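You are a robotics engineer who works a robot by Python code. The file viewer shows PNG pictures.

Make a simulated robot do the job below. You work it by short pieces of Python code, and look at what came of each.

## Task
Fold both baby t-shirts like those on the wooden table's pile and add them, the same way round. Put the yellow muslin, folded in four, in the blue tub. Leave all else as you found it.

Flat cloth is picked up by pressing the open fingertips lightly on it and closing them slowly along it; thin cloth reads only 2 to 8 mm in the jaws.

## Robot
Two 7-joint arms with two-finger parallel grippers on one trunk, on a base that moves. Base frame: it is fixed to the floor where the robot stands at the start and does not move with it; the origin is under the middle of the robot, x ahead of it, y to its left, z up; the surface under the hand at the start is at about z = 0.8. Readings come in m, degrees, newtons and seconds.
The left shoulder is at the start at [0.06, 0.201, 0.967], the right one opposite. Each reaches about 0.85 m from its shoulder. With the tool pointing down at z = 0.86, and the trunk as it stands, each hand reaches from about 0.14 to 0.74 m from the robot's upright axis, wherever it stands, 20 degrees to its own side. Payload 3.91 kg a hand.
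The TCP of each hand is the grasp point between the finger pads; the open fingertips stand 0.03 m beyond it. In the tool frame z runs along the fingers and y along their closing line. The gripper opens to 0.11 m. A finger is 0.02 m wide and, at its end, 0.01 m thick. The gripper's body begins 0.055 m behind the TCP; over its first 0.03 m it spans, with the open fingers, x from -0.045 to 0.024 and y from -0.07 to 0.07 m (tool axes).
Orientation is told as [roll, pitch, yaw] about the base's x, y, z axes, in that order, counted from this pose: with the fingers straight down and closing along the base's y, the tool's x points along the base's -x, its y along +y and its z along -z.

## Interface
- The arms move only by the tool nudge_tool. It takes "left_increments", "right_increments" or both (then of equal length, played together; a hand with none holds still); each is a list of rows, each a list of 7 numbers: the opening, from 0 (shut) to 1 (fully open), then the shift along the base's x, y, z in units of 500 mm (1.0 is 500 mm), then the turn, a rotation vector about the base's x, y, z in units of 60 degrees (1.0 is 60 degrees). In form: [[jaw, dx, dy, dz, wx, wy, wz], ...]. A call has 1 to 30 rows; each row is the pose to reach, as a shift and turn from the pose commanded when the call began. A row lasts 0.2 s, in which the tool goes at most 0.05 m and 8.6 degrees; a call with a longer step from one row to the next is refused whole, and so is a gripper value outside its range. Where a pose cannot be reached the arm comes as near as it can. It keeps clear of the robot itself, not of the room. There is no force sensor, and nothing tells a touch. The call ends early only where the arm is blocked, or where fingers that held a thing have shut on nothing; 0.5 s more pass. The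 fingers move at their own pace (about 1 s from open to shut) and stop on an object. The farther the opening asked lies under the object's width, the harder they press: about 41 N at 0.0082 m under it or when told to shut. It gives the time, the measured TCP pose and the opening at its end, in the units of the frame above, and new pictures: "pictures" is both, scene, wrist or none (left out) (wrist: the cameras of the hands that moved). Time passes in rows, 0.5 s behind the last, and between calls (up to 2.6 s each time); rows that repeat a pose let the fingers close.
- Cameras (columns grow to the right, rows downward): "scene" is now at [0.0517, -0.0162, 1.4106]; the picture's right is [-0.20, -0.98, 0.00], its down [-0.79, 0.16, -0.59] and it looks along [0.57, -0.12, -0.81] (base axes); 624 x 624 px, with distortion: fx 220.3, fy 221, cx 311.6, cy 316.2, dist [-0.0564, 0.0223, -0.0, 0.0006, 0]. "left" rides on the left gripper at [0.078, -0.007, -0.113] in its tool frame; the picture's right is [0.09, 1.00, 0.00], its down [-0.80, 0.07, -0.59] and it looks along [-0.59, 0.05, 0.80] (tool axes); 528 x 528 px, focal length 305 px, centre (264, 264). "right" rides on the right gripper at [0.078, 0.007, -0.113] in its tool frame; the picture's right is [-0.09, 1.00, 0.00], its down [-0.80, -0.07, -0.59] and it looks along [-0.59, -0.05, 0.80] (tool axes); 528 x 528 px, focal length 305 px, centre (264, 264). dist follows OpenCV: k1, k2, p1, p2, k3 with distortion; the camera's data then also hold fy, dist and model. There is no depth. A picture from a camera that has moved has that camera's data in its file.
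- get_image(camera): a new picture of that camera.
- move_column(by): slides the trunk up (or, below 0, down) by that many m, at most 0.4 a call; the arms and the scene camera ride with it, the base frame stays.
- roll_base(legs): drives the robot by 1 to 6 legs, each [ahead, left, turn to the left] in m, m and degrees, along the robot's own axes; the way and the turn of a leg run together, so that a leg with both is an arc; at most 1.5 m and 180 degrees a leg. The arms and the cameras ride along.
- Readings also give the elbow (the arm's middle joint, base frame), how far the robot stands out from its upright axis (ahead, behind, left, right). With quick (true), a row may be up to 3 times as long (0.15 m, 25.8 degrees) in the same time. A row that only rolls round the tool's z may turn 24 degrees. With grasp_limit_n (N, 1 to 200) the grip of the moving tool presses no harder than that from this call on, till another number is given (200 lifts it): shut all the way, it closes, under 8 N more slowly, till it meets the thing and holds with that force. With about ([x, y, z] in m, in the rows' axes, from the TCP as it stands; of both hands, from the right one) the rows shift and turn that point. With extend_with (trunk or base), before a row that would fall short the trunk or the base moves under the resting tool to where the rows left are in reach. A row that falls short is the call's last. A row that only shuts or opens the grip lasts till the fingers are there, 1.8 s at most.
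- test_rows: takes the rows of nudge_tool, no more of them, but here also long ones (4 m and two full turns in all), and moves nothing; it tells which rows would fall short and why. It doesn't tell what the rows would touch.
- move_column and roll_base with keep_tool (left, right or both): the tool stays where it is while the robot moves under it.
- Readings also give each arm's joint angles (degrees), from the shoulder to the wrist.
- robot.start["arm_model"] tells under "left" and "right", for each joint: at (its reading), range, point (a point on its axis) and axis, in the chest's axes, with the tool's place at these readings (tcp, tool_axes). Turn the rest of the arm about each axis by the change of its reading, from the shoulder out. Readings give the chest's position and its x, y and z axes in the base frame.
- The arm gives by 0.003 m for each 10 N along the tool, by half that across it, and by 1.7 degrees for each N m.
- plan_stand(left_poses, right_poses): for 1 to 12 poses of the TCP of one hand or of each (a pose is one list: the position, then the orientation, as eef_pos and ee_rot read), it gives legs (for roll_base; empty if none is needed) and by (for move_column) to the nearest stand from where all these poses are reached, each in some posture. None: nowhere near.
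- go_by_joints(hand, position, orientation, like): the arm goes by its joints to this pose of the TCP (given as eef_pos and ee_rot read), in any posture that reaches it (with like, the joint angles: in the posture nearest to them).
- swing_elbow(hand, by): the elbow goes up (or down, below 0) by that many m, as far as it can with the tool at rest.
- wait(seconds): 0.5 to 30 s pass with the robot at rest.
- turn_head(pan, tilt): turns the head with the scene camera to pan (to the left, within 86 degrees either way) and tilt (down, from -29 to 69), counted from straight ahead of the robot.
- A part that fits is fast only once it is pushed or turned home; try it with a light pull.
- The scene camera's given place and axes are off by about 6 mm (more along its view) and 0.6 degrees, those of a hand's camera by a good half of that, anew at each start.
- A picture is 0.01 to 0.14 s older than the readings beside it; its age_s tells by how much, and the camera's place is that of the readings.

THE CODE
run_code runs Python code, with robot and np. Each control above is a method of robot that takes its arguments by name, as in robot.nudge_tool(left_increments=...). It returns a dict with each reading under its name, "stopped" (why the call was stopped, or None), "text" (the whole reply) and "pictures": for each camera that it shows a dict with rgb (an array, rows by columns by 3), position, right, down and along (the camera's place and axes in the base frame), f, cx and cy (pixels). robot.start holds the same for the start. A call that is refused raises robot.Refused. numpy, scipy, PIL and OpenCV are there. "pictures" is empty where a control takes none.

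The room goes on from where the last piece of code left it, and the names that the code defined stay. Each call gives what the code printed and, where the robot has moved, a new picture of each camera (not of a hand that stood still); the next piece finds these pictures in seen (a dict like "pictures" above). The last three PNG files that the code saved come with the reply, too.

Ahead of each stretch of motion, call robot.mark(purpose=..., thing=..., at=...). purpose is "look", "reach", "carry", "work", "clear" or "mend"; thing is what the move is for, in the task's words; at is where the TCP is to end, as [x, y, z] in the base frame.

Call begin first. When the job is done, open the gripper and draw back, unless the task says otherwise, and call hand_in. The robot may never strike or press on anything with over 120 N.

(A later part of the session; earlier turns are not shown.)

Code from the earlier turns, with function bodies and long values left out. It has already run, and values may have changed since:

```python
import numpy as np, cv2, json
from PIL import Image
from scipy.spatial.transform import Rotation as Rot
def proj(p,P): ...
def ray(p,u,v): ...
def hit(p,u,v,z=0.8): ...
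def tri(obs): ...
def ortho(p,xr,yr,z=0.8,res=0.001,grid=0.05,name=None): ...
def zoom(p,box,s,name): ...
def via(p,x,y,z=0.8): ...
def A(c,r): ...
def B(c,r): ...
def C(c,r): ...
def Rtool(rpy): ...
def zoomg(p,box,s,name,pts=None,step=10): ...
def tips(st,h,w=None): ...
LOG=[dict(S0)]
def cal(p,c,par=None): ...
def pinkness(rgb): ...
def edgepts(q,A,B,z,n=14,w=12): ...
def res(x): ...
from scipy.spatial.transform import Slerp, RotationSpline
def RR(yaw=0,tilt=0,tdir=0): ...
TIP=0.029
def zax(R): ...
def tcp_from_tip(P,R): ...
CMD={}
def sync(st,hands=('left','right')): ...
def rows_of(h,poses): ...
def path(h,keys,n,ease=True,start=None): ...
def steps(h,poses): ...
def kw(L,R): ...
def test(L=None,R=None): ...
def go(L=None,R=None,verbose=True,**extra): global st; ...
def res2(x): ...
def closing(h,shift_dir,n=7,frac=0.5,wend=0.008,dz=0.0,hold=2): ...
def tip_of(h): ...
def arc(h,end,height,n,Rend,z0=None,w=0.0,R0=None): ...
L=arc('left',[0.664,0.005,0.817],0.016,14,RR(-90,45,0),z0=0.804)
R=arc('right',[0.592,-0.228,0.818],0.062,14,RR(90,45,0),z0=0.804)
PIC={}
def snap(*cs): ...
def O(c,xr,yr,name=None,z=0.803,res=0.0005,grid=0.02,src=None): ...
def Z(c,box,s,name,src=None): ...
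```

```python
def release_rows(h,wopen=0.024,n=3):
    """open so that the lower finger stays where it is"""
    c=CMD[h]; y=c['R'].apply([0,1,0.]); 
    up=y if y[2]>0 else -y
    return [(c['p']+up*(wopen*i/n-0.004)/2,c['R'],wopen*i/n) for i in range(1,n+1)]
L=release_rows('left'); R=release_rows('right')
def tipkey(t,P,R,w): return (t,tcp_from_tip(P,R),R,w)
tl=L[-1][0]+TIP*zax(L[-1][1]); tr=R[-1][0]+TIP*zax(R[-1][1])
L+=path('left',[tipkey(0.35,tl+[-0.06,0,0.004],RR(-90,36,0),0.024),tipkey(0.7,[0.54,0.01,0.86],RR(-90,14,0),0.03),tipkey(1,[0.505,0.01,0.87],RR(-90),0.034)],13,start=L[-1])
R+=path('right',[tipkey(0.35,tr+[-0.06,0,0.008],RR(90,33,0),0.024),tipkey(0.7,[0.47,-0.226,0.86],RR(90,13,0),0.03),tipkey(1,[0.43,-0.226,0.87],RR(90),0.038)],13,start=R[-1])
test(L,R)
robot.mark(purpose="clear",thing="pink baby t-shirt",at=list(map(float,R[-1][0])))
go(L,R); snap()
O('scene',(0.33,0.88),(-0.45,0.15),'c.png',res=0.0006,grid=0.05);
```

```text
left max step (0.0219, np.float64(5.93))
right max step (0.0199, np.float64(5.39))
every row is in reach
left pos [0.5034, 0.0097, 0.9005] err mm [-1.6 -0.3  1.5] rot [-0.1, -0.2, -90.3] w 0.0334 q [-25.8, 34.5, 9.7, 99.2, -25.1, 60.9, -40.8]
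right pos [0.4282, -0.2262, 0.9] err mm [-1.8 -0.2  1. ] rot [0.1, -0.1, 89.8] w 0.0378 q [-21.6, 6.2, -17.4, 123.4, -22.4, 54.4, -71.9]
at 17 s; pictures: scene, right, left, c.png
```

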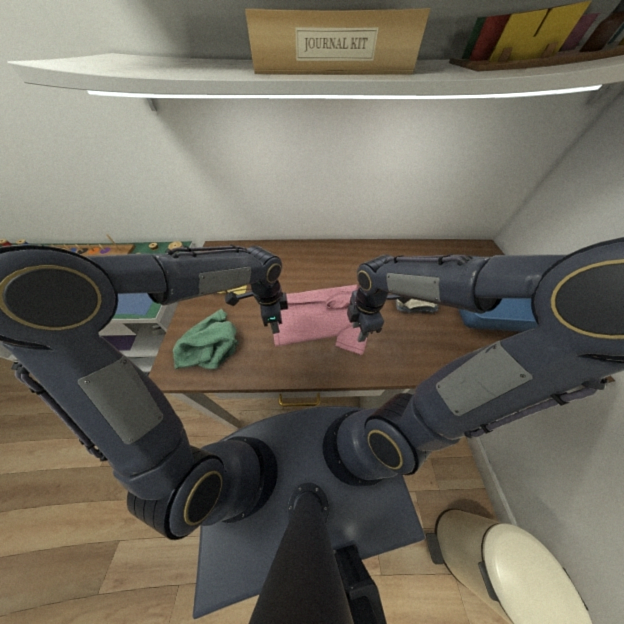

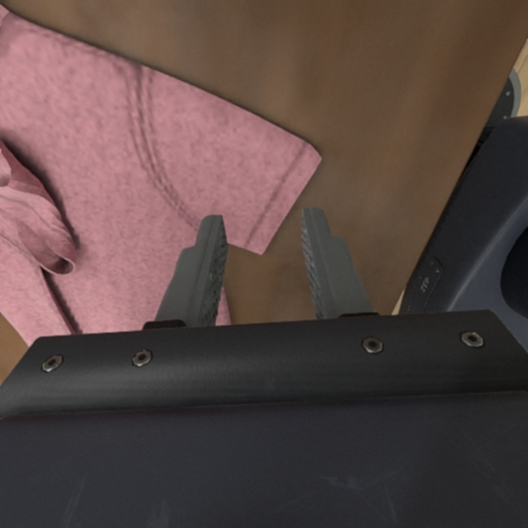

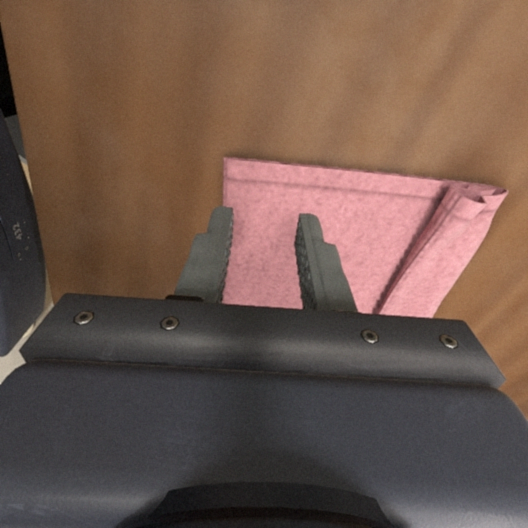

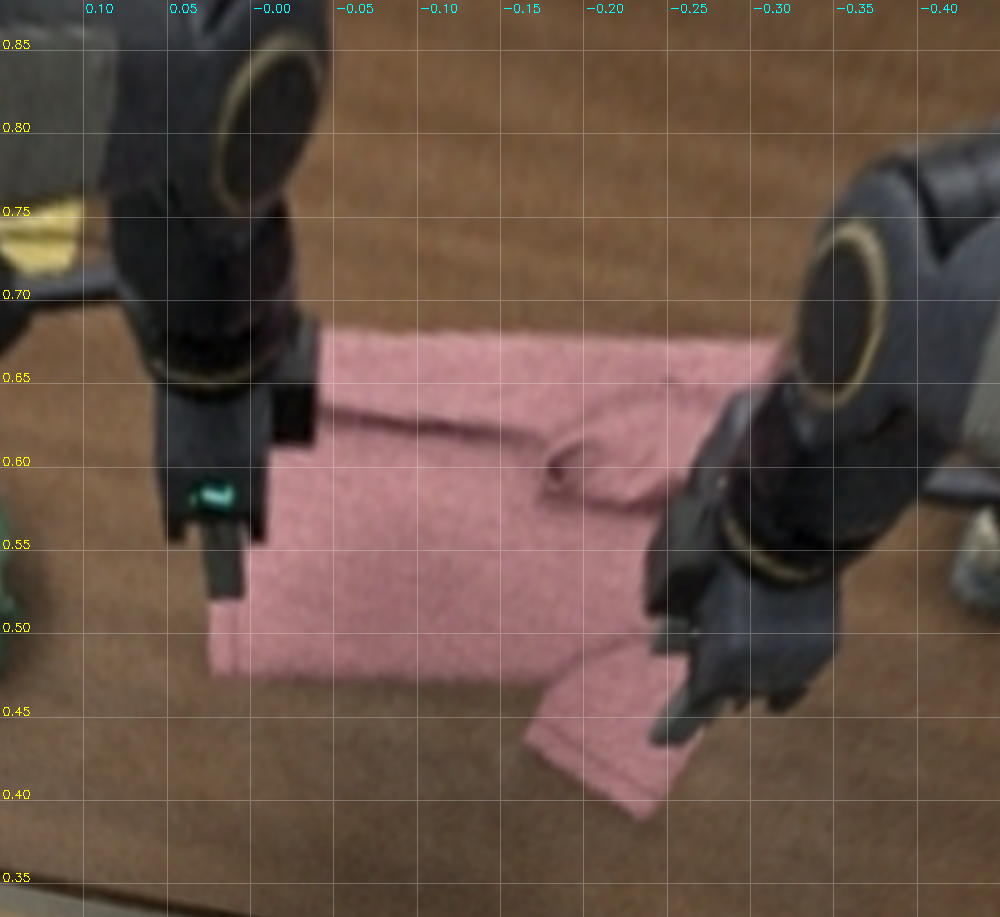

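```python
Z('left',(370,150,528,330),6,'a.png'); Z('right',(0,90,160,350),4,'b.png')
a=O('left',(0.42,0.72),(-0.16,0.08),res=0.0004); b=O('right',(0.42,0.72),(-0.34,-0.06),res=0.0004)
Image.fromarray(np.hstack([a,b])).save('c.png')
```

```text
at 17 s; pictures: a.png, b.png, c.png
```

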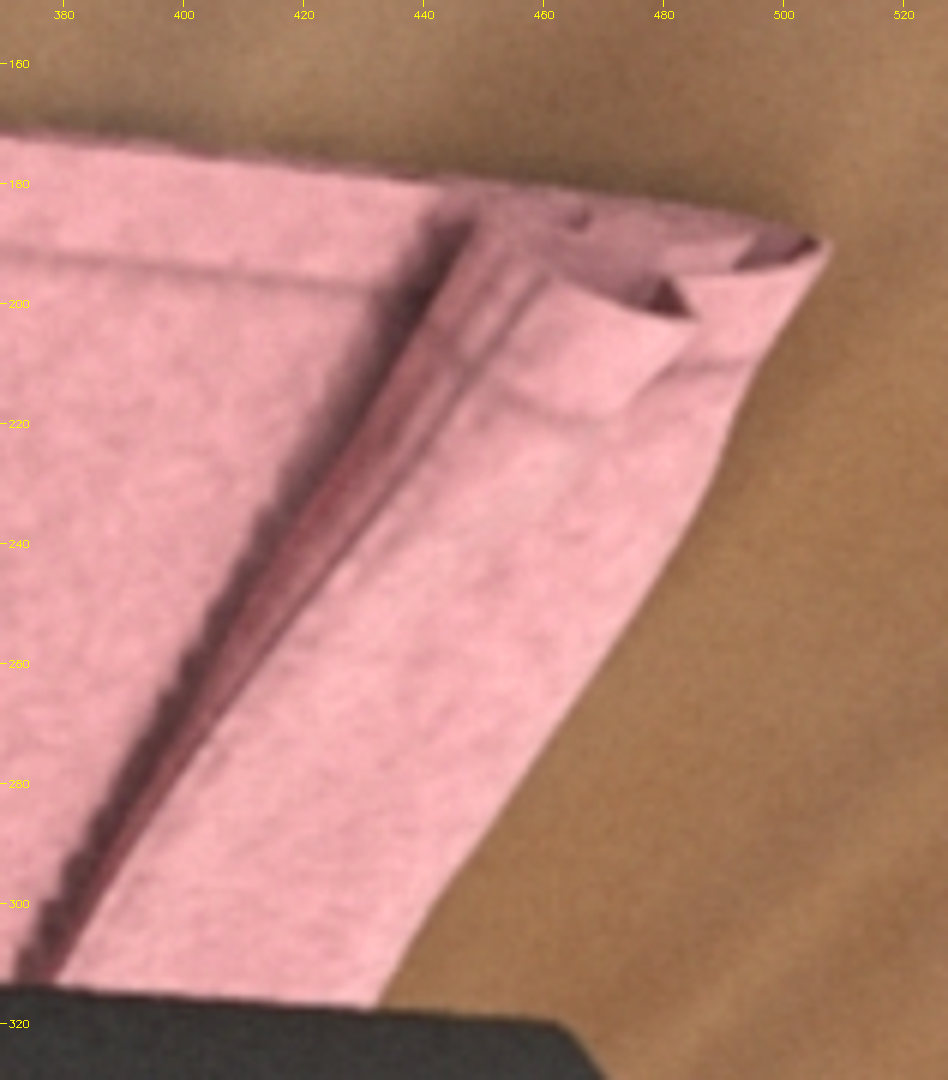

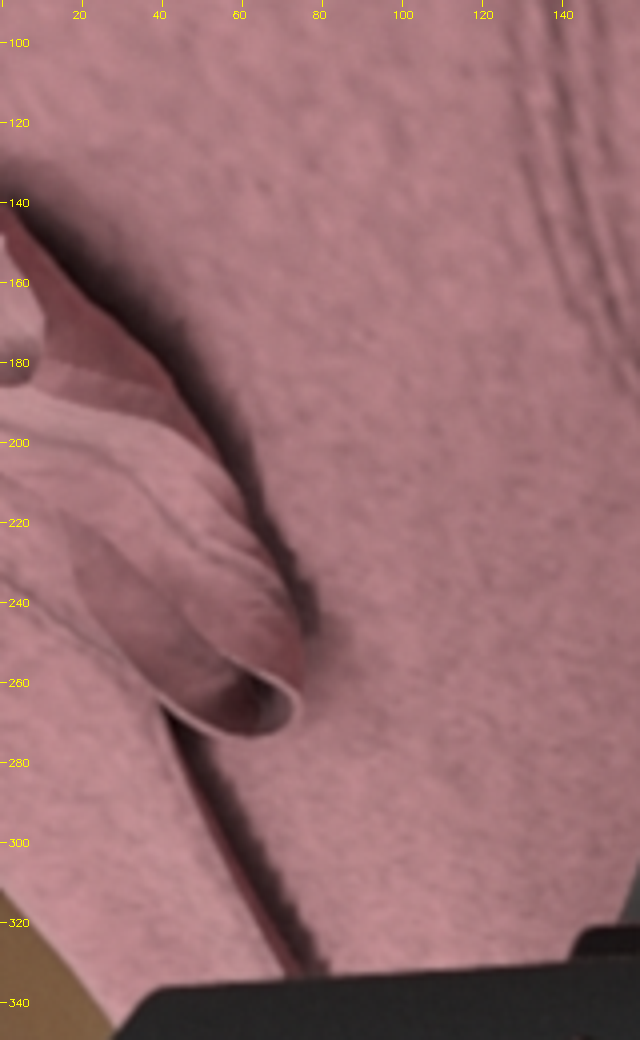

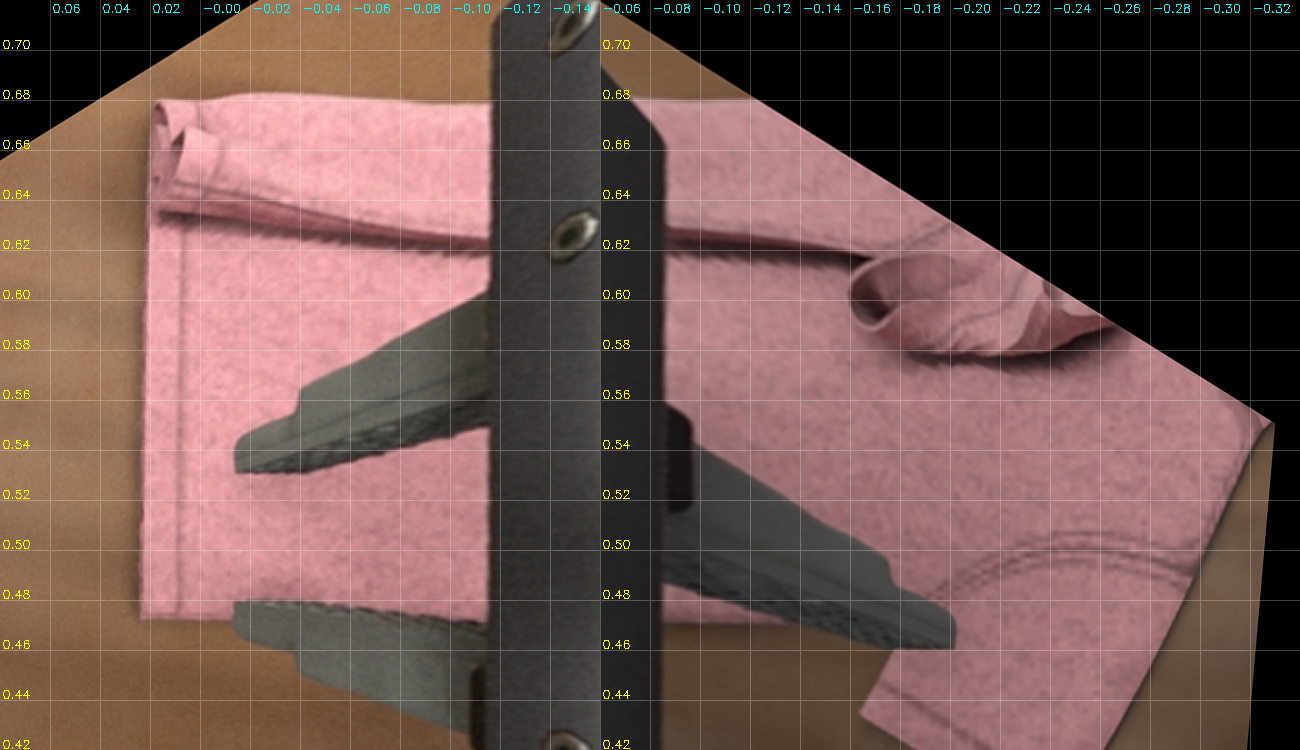

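```python
R=path('right',[(0.3,[0.62,-0.222,0.875],RR(90),0.0),(0.42,[0.642,-0.222,0.842],RR(90),0.0),(0.5,[0.625,-0.222,0.8385],RR(90),0.0),(0.8,[0.53,-0.222,0.8375],RR(90),0.0),(1,[0.44,-0.225,0.885],RR(90),0.028)],24)
R=[(p,r,(0.0 if 1<i<19 else max(w,0.02))) for i,(p,r,w) in enumerate(R)]
R[-1]=(R[-1][0],R[-1][1],0.028); R[-2]=(R[-2][0],R[-2][1],0.028)
for p,r,w in R: print(p,round(w,4))
test(None,R)
robot.mark(purpose="work",thing="pink baby t-shirt",at=[0.44,-0.225,0.885])
go(None,R); snap()
Z('right',(0,60,260,350),3.5,'b.png')
O('scene',(0.33,0.88),(-0.45,0.15),'c.png',res=0.0006,grid=0.05);
```

```text
[ 0.4548 -0.2254  0.8988] 0.0346
[ 0.4812 -0.2248  0.8979] 0.0308
[ 0.5083 -0.2241  0.8963] 0.0
[ 0.5353 -0.2235  0.8939] 0.0
[ 0.5611 -0.2229  0.8906] 0.0
[ 0.5847 -0.2224  0.8863] 0.0
[ 0.6047 -0.2221  0.881 ] 0.0
[ 0.62  -0.222  0.875] 0.0
[ 0.6324 -0.222   0.8617] 0.0
[ 0.6409 -0.222   0.8455] 0.0
[ 0.6386 -0.222   0.8402] 0.0
[ 0.625  -0.222   0.8385] 0.0
[ 0.6118 -0.222   0.8382] 0.0
[ 0.5973 -0.222   0.8379] 0.0
[ 0.5819 -0.222   0.8377] 0.0
[ 0.5659 -0.222   0.8376] 0.0
[ 0.5496 -0.222   0.8375] 0.0
[ 0.5332 -0.222   0.8375] 0.0
[ 0.5168 -0.2221  0.8395] 0.0
[ 0.5001 -0.2226  0.8463] 0.02
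[ 0.4837 -0.2231  0.8556] 0.02
[ 0.468  -0.2238  0.866 ] 0.02
[ 0.4533 -0.2244  0.876 ] 0.028
[ 0.44  -0.225  0.885] 0.028
right max step (0.0272, np.float64(0.0))
every row is in reach
right pos [0.4383, -0.2247, 0.8857] err mm [-1.7  0.3  0.7] rot [-0.1, -0.1, 89.9] w 0.0279 q [-19.0, 9.4, -16.0, 122.9, -22.5, 51.1, -72.1]
at 23 s; pictures: scene, right, b.png, c.png
```

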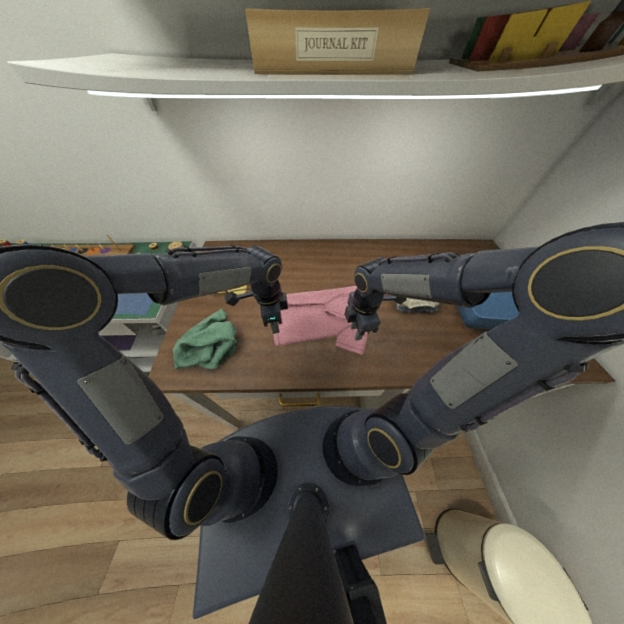

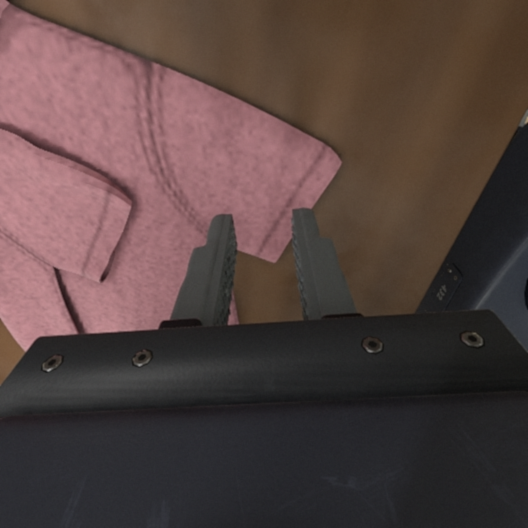

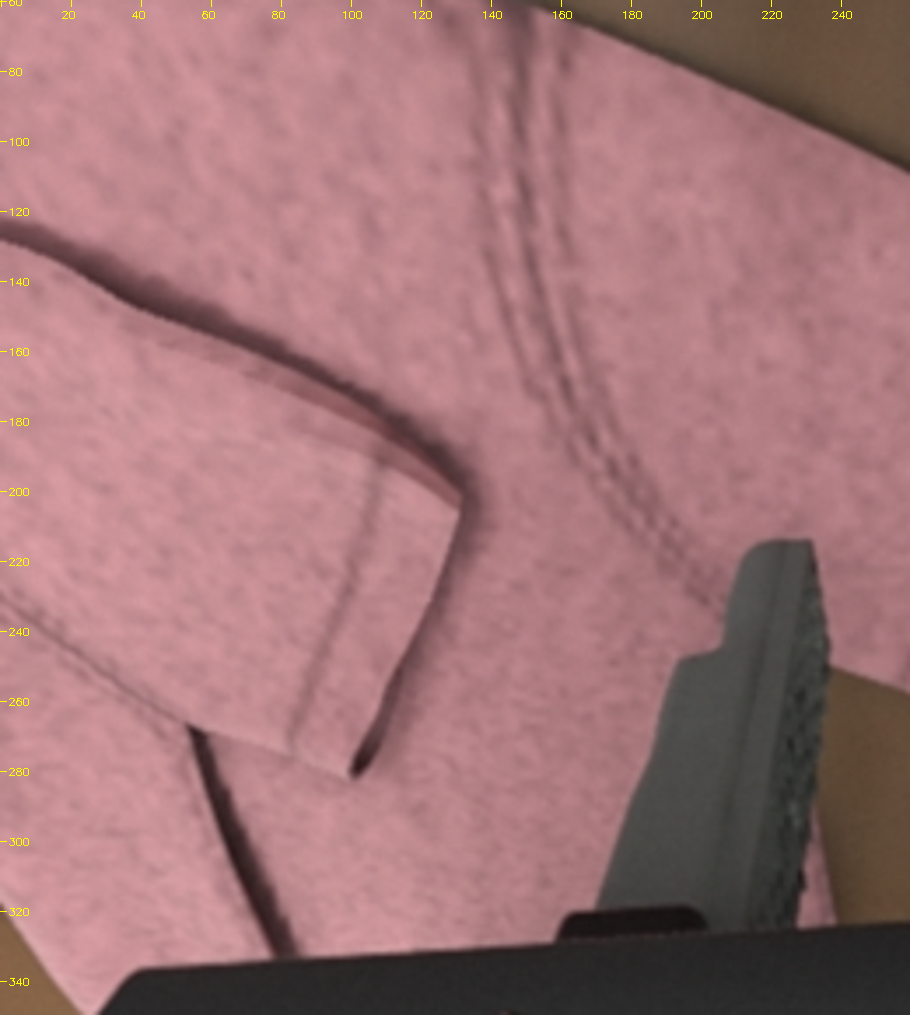

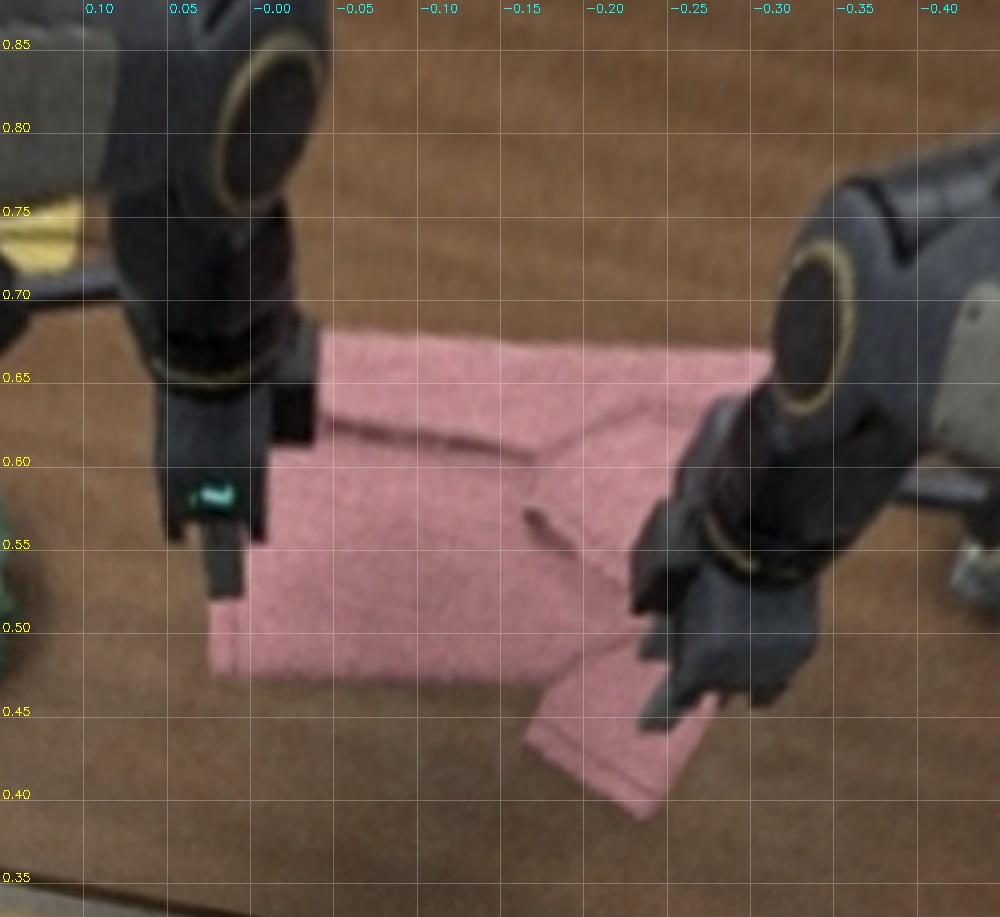

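```python
a=O('left',(0.36,0.72),(-0.12,0.08),res=0.0004); b=O('right',(0.36,0.72),(-0.34,-0.06),res=0.0004)
Image.fromarray(np.hstack([a,b])).save('c.png')
# pile: far-left top corner seen by right cam twice and scene
r0,r1=cal(LOG[0]['right'],'right'),cal(LOG[1]['right'],'right'); s0,s1,s2=[cal(LOG[i]['scene'],'scene') for i in range(3)]
zoomg(LOG[1]['right'],(0,20,100,240),5,'a.png',step=10)
print(tri([(r0,78,281),(r1,41,216)]), tri([(r0,78,281),(r1,41,216),(s0,383,257.5),(s1,391.5,272.5)]))
ims=[ortho(q,(0.44,0.74),(-0.64,-0.36),z=0.835,res=0.0006,grid=0.02) for q in (s0,s1,s2)]
Image.fromarray(np.hstack(ims)).save('b.png')
```

```text
(array([ 0.6792, -0.4554,  0.8308]), [array([-0.,  0.]), array([ 0., -0.])]) (array([ 0.6804, -0.4577,  0.8306]), [array([-1.3,  0.7]), array([-1.4,  1. ]), array([-0.6,  0.2]), array([-0. ,  0.5])])
at 23 s; pictures: c.png, a.png, b.png
```

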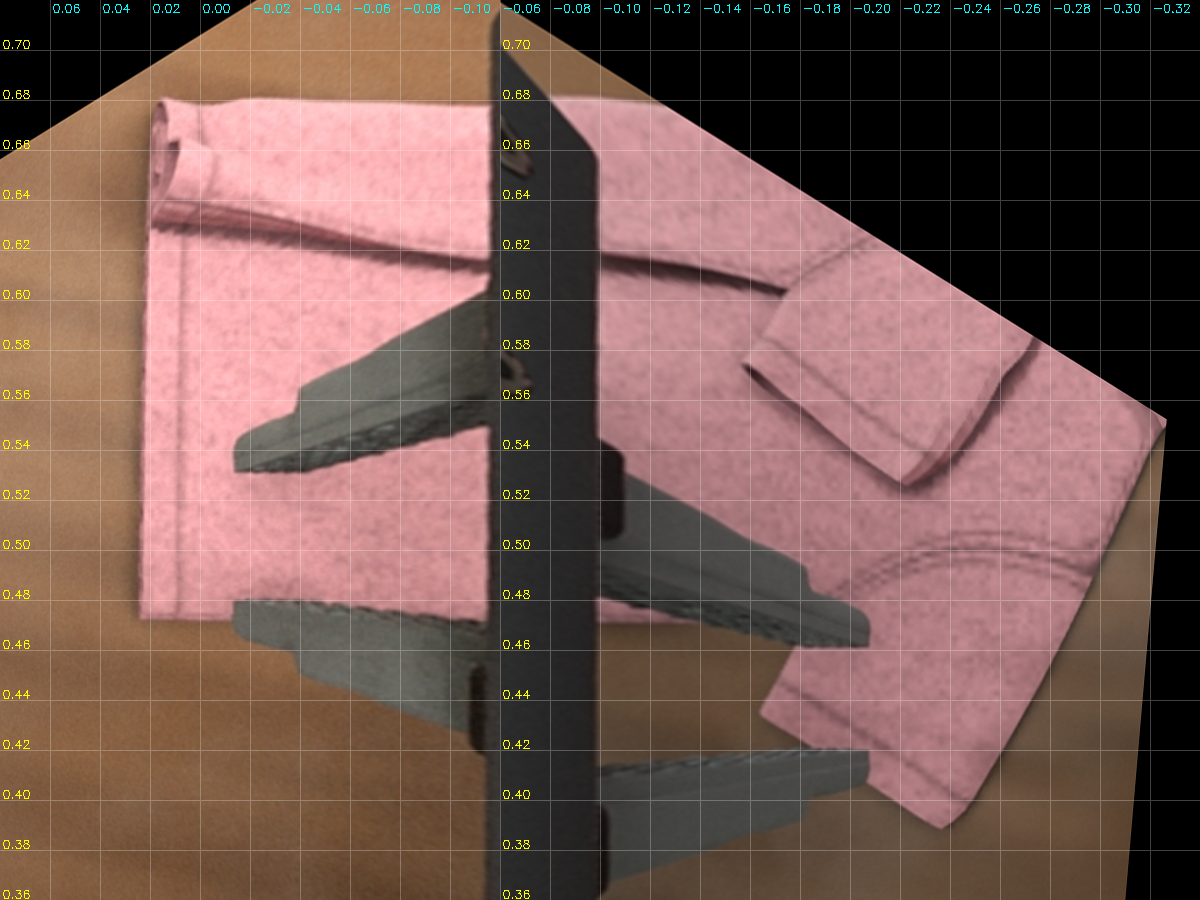

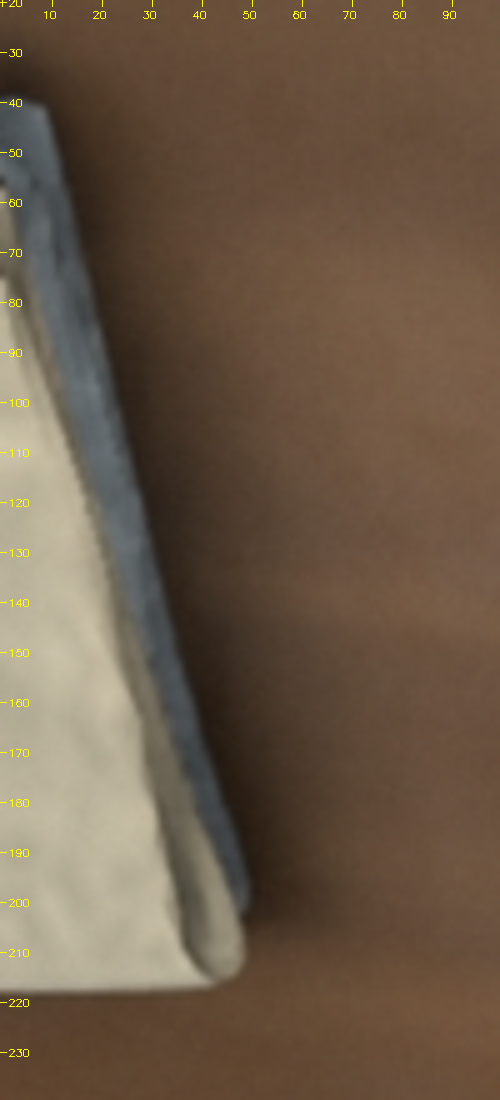

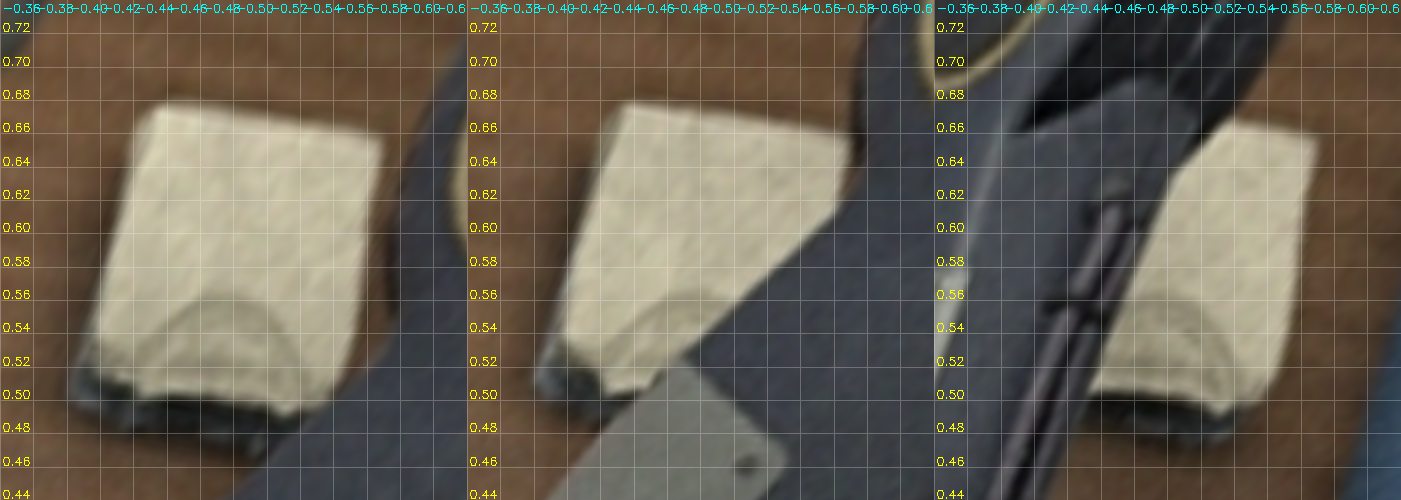

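```python
robot.mark(purpose="reach",thing="pink baby t-shirt",at=[0.4165,-0.233,0.831])
L=path('left',[(0.65,[0.4925,0.008,0.845],RR(-90),0.028),(1,[0.4925,0.008,0.8305],RR(-90),0.028)],7)
R=path('right',[(0.65,[0.4165,-0.233,0.845],RR(90),0.028),(1,[0.4165,-0.233,0.8305],RR(90),0.028)],7)
go(L,R)
```

```text
left pos [0.4912, 0.0081, 0.8327] err mm [-1.3  0.1  2.2] rot [-0.1, -0.1, -90.3] w 0.0274 q [-25.7, 40.4, 7.2, 105.3, -28.9, 49.3, -36.6]
right pos [0.4145, -0.233, 0.8328] err mm [-2.   0.   2.3] rot [-0.1, -0.1, 89.9] w 0.0279 q [-15.5, 13.7, -18.2, 130.7, -25.9, 38.2, -71.5]
at 25 s; pictures: scene, right, left
```

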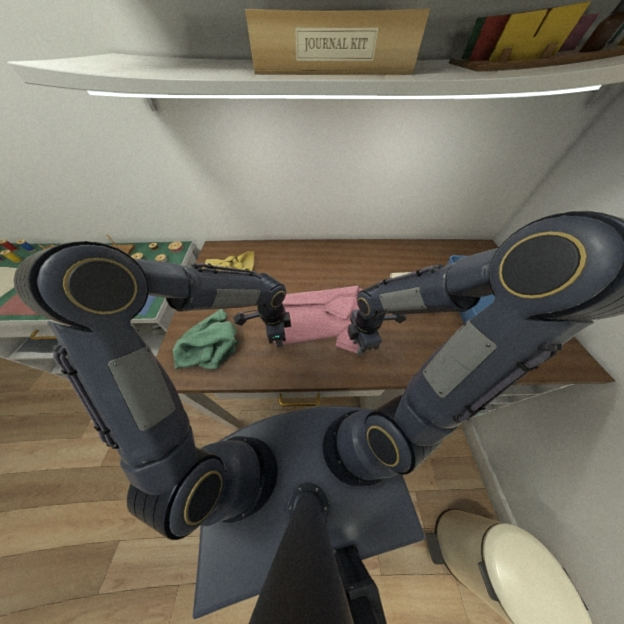

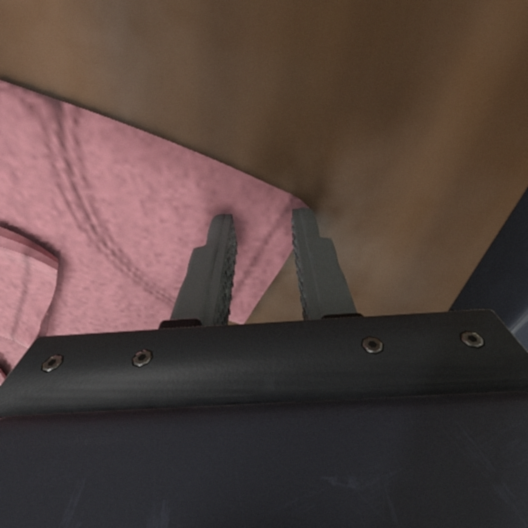

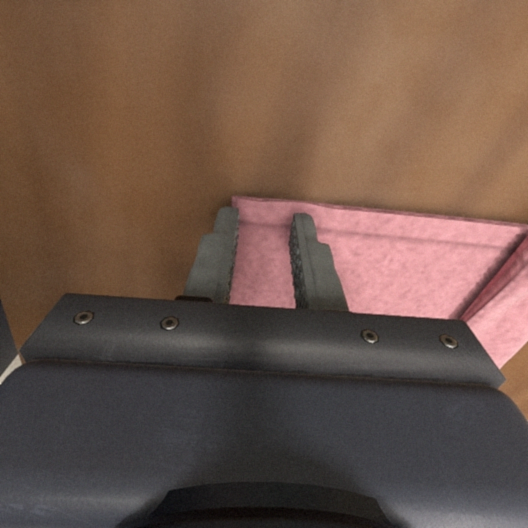

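```python
robot.mark(purpose="work",thing="pink baby t-shirt",at=[0.428,-0.233,0.831])
go(closing('left',[1,0,0],n=7,wend=0.005),closing('right',[1,0,0],n=7,wend=0.005)); snap()
Z('left',(180,160,340,320),5,'a.png'); Z('right',(170,130,350,320),5,'b.png')
O('scene',(0.33,0.88),(-0.45,0.15),'c.png',res=0.0006,grid=0.05);
```

```text
left pos [0.5024, 0.0078, 0.8328] err mm [-1.6 -0.2  2.3] rot [-0.3, 0.1, -89.9] w 0.0032 q [-25.1, 41.5, 7.1, 102.9, -28.7, 50.6, -37.6]
right pos [0.4261, -0.2331, 0.8326] err mm [-1.9 -0.1  2.1] rot [0.2, -0.2, 90.0] w 0.0 q [-14.7, 15.4, -17.7, 128.2, -24.6, 39.0, -72.9]
at 27 s; pictures: scene, right, left, a.png, b.png, c.png
```

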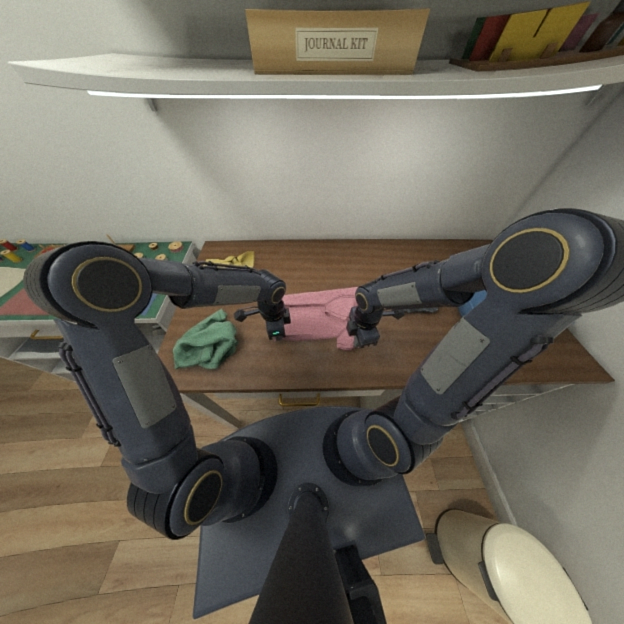

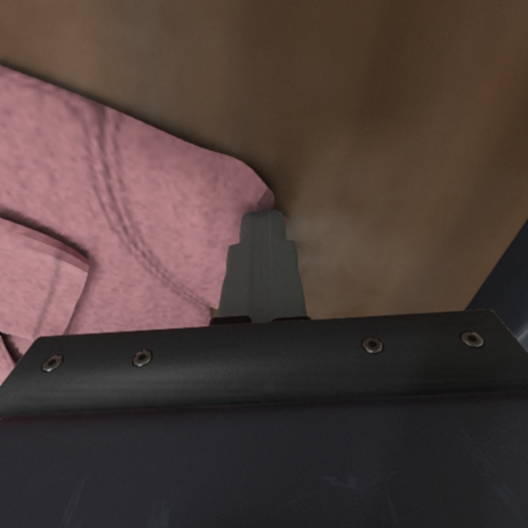

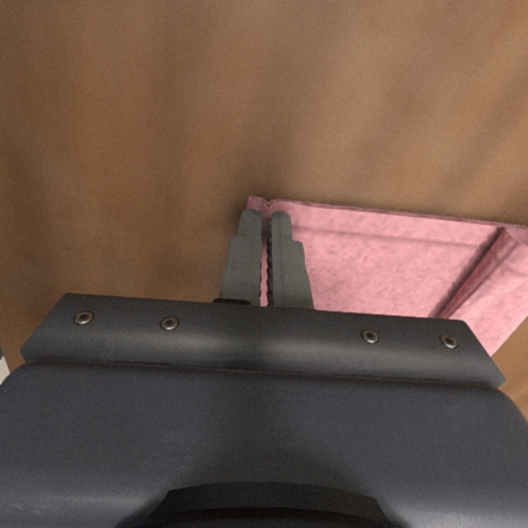

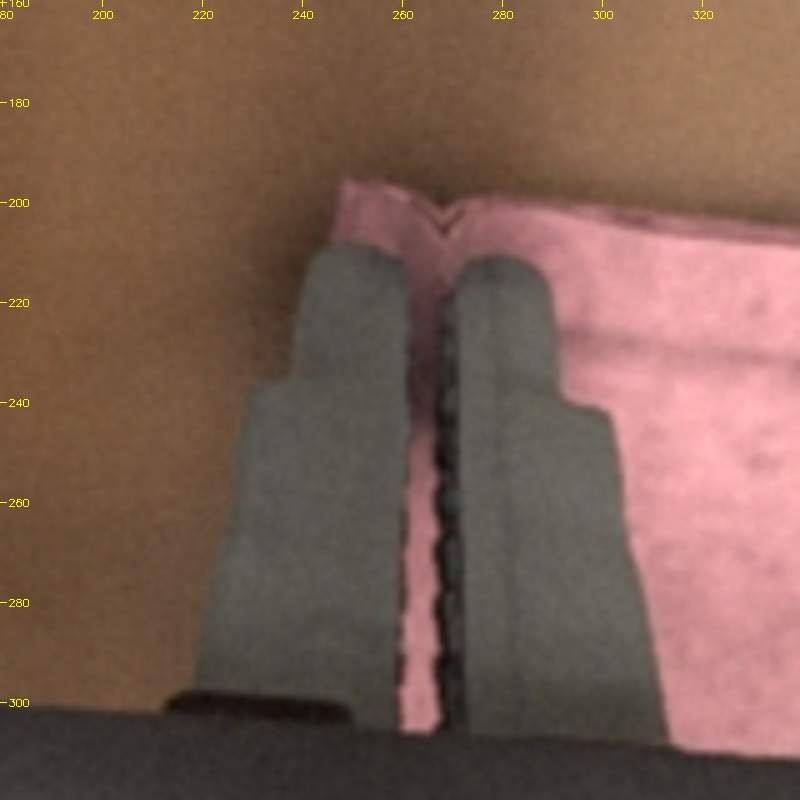

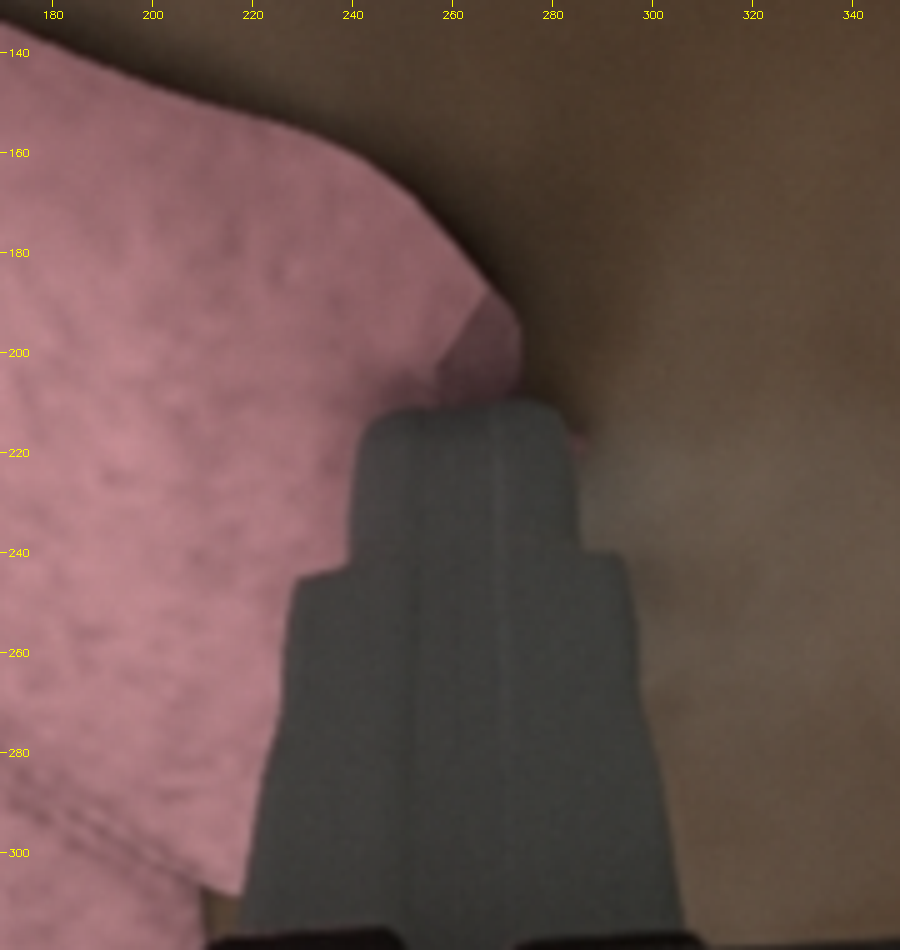

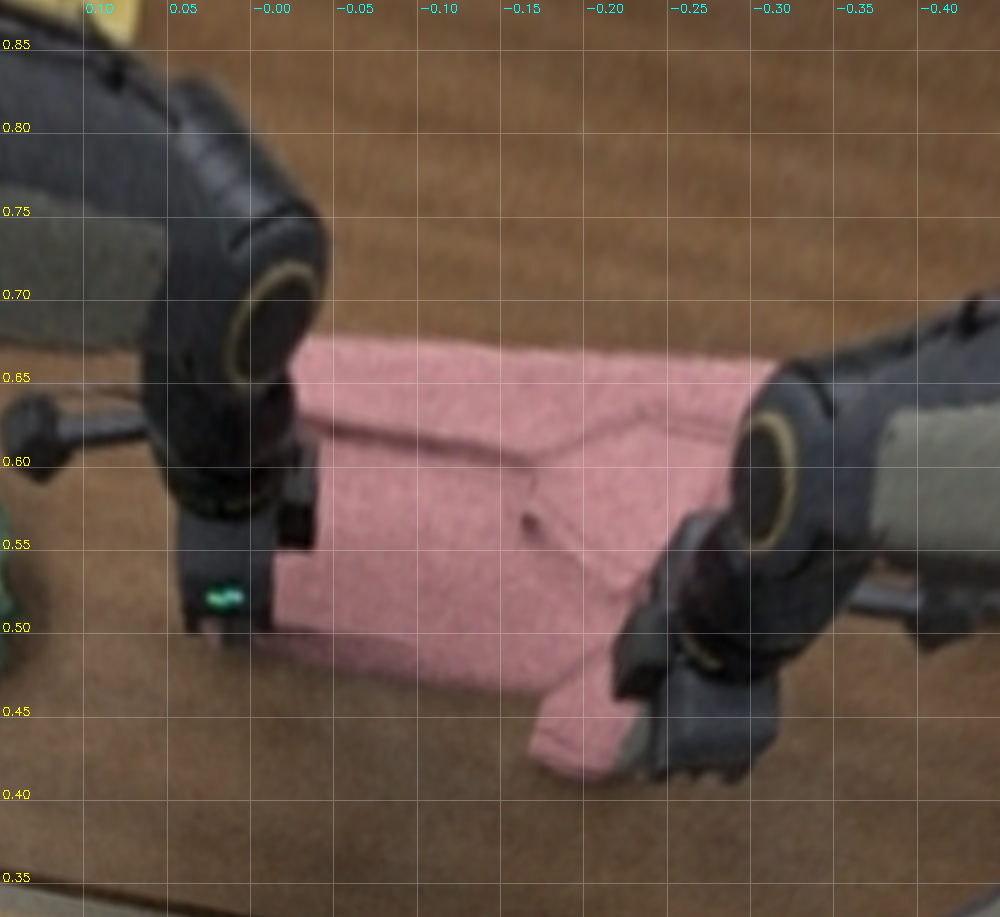

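```python
robot.mark(purpose="mend",thing="pink baby t-shirt",at=[0.428,-0.228,0.85])
c=CMD['right']
R=[(c['p']+[0,0,0.008],c['R'],0.0),(c['p']+[0,0.002,0.016],c['R'],0.02),(c['p']+[0,0.005,0.02],c['R'],0.04)]
go(None,R); snap()
Z('right',(130,130,370,330),4,'b.png'); O('right',(0.36,0.62),(-0.34,-0.1),'c.png',res=0.0003);
```

```text
right pos [0.4262, -0.2281, 0.8519] err mm [-1.8 -0.1  1.4] rot [-0.1, -0.2, 90.0] w 0.0401 q [-16.5, 12.3, -16.7, 127.5, -24.4, 43.2, -71.7]
at 28 s; pictures: scene, right, b.png, c.png
```

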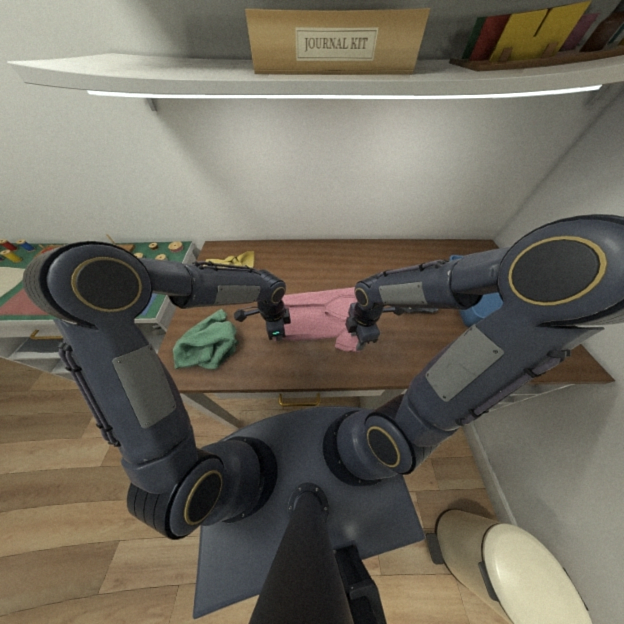

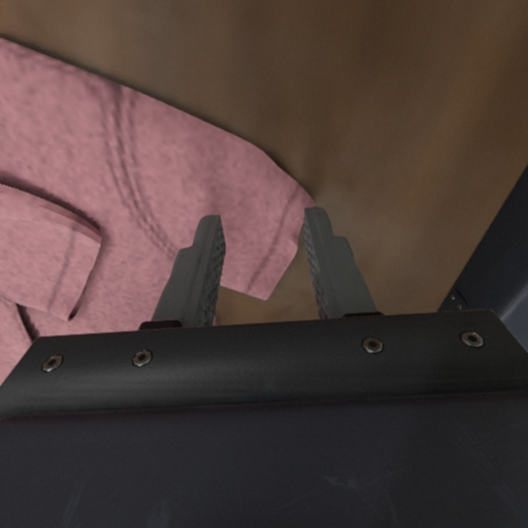

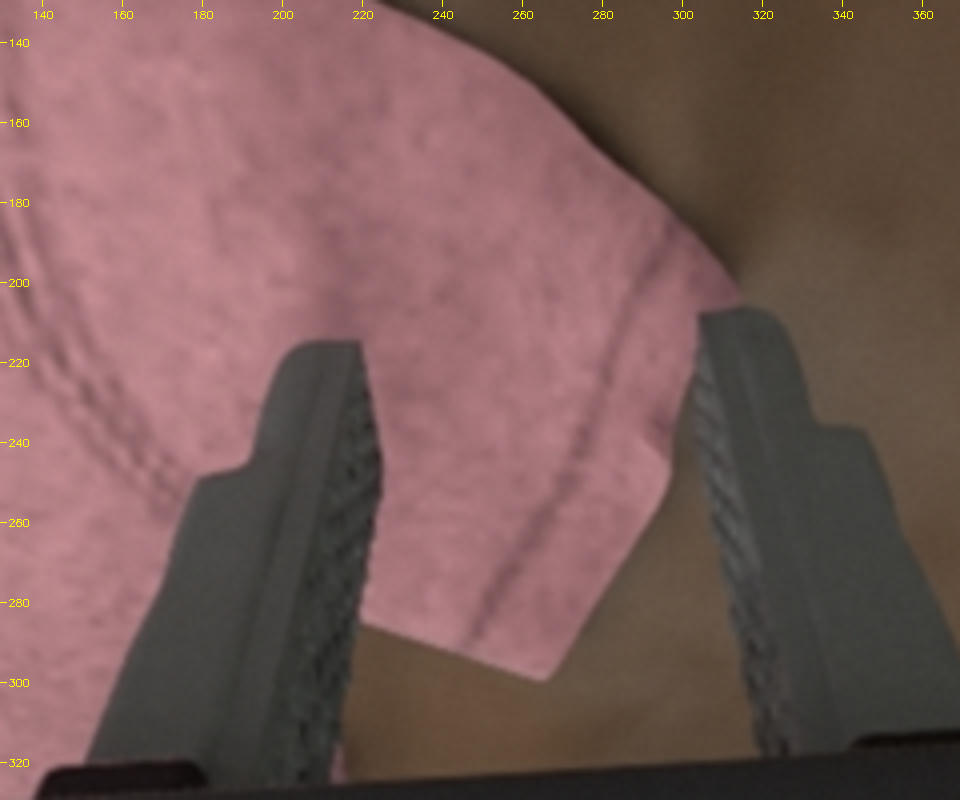

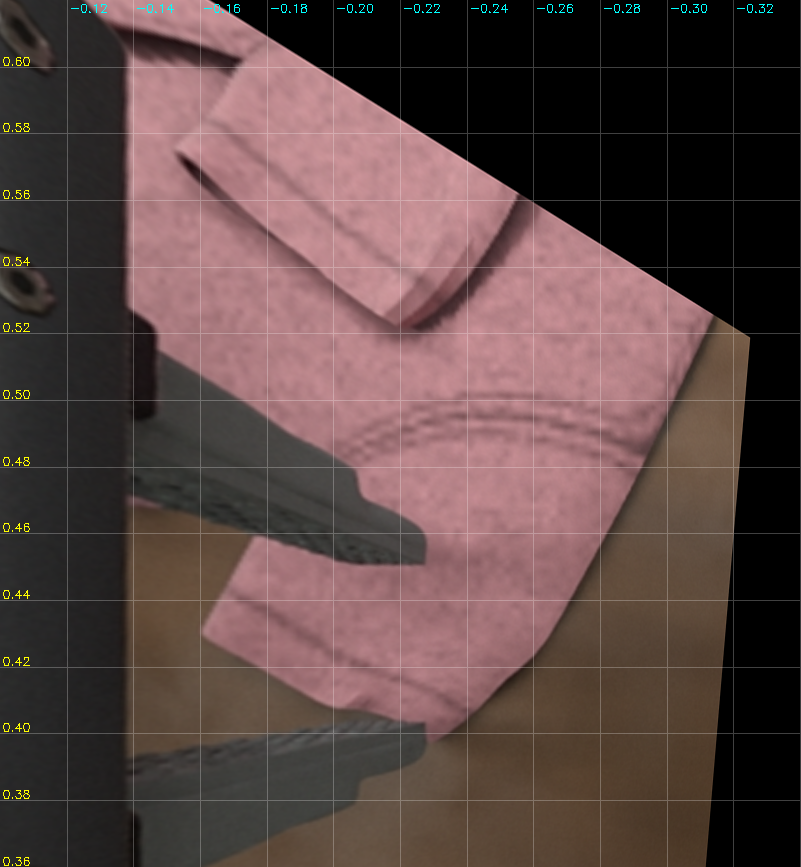

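```python
def closing(h,shift_dir,n=7,frac=0.5,wend=0.005,dz=0.0,hold=2):
    c=CMD[h]; w0=c['w']; out=[]; d=np.array(shift_dir,float)
    for w in list(np.linspace(w0,0,n+1)[1:])+[0]*hold:
        out.append((c['p']+d*frac*(w0-max(w,wend))+[0,0,dz],c['R'],w))
    return out
def pinch(h,keys,nd,shift_dir,n=8,frac=0.5,settle=1):
    rows=path(h,keys,nd); rows+=[rows[-1]]*settle
    save=CMD[h]; CMD[h]=dict(p=np.array(rows[-1][0]),R=rows[-1][1],w=rows[-1][2])
    rows+=closing(h,shift_dir,n=n,frac=frac); CMD[h]=save
    return rows
robot.mark(purpose="mend",thing="pink baby t-shirt",at=[0.45,-0.222,0.83])
R=pinch('right',[(0.5,[0.433,-0.222,0.84],RR(90),0.04),(1,[0.433,-0.222,0.830],RR(90),0.04)],4,[1,0,0],n=9)
go(None,R); snap()
Z('right',(130,130,370,330),4,'b.png'); O('scene',(0.33,0.88),(-0.45,0.15),'c.png',res=0.0006,grid=0.05);
```

```text
right pos [0.4487, -0.2223, 0.8326] err mm [-1.8 -0.3  2.6] rot [-0.2, -0.2, 89.7] w 0.0034 q [-17.3, 19.0, -18.8, 124.4, -22.3, 39.2, -72.8]
at 32 s; pictures: scene, right, b.png, c.png
```

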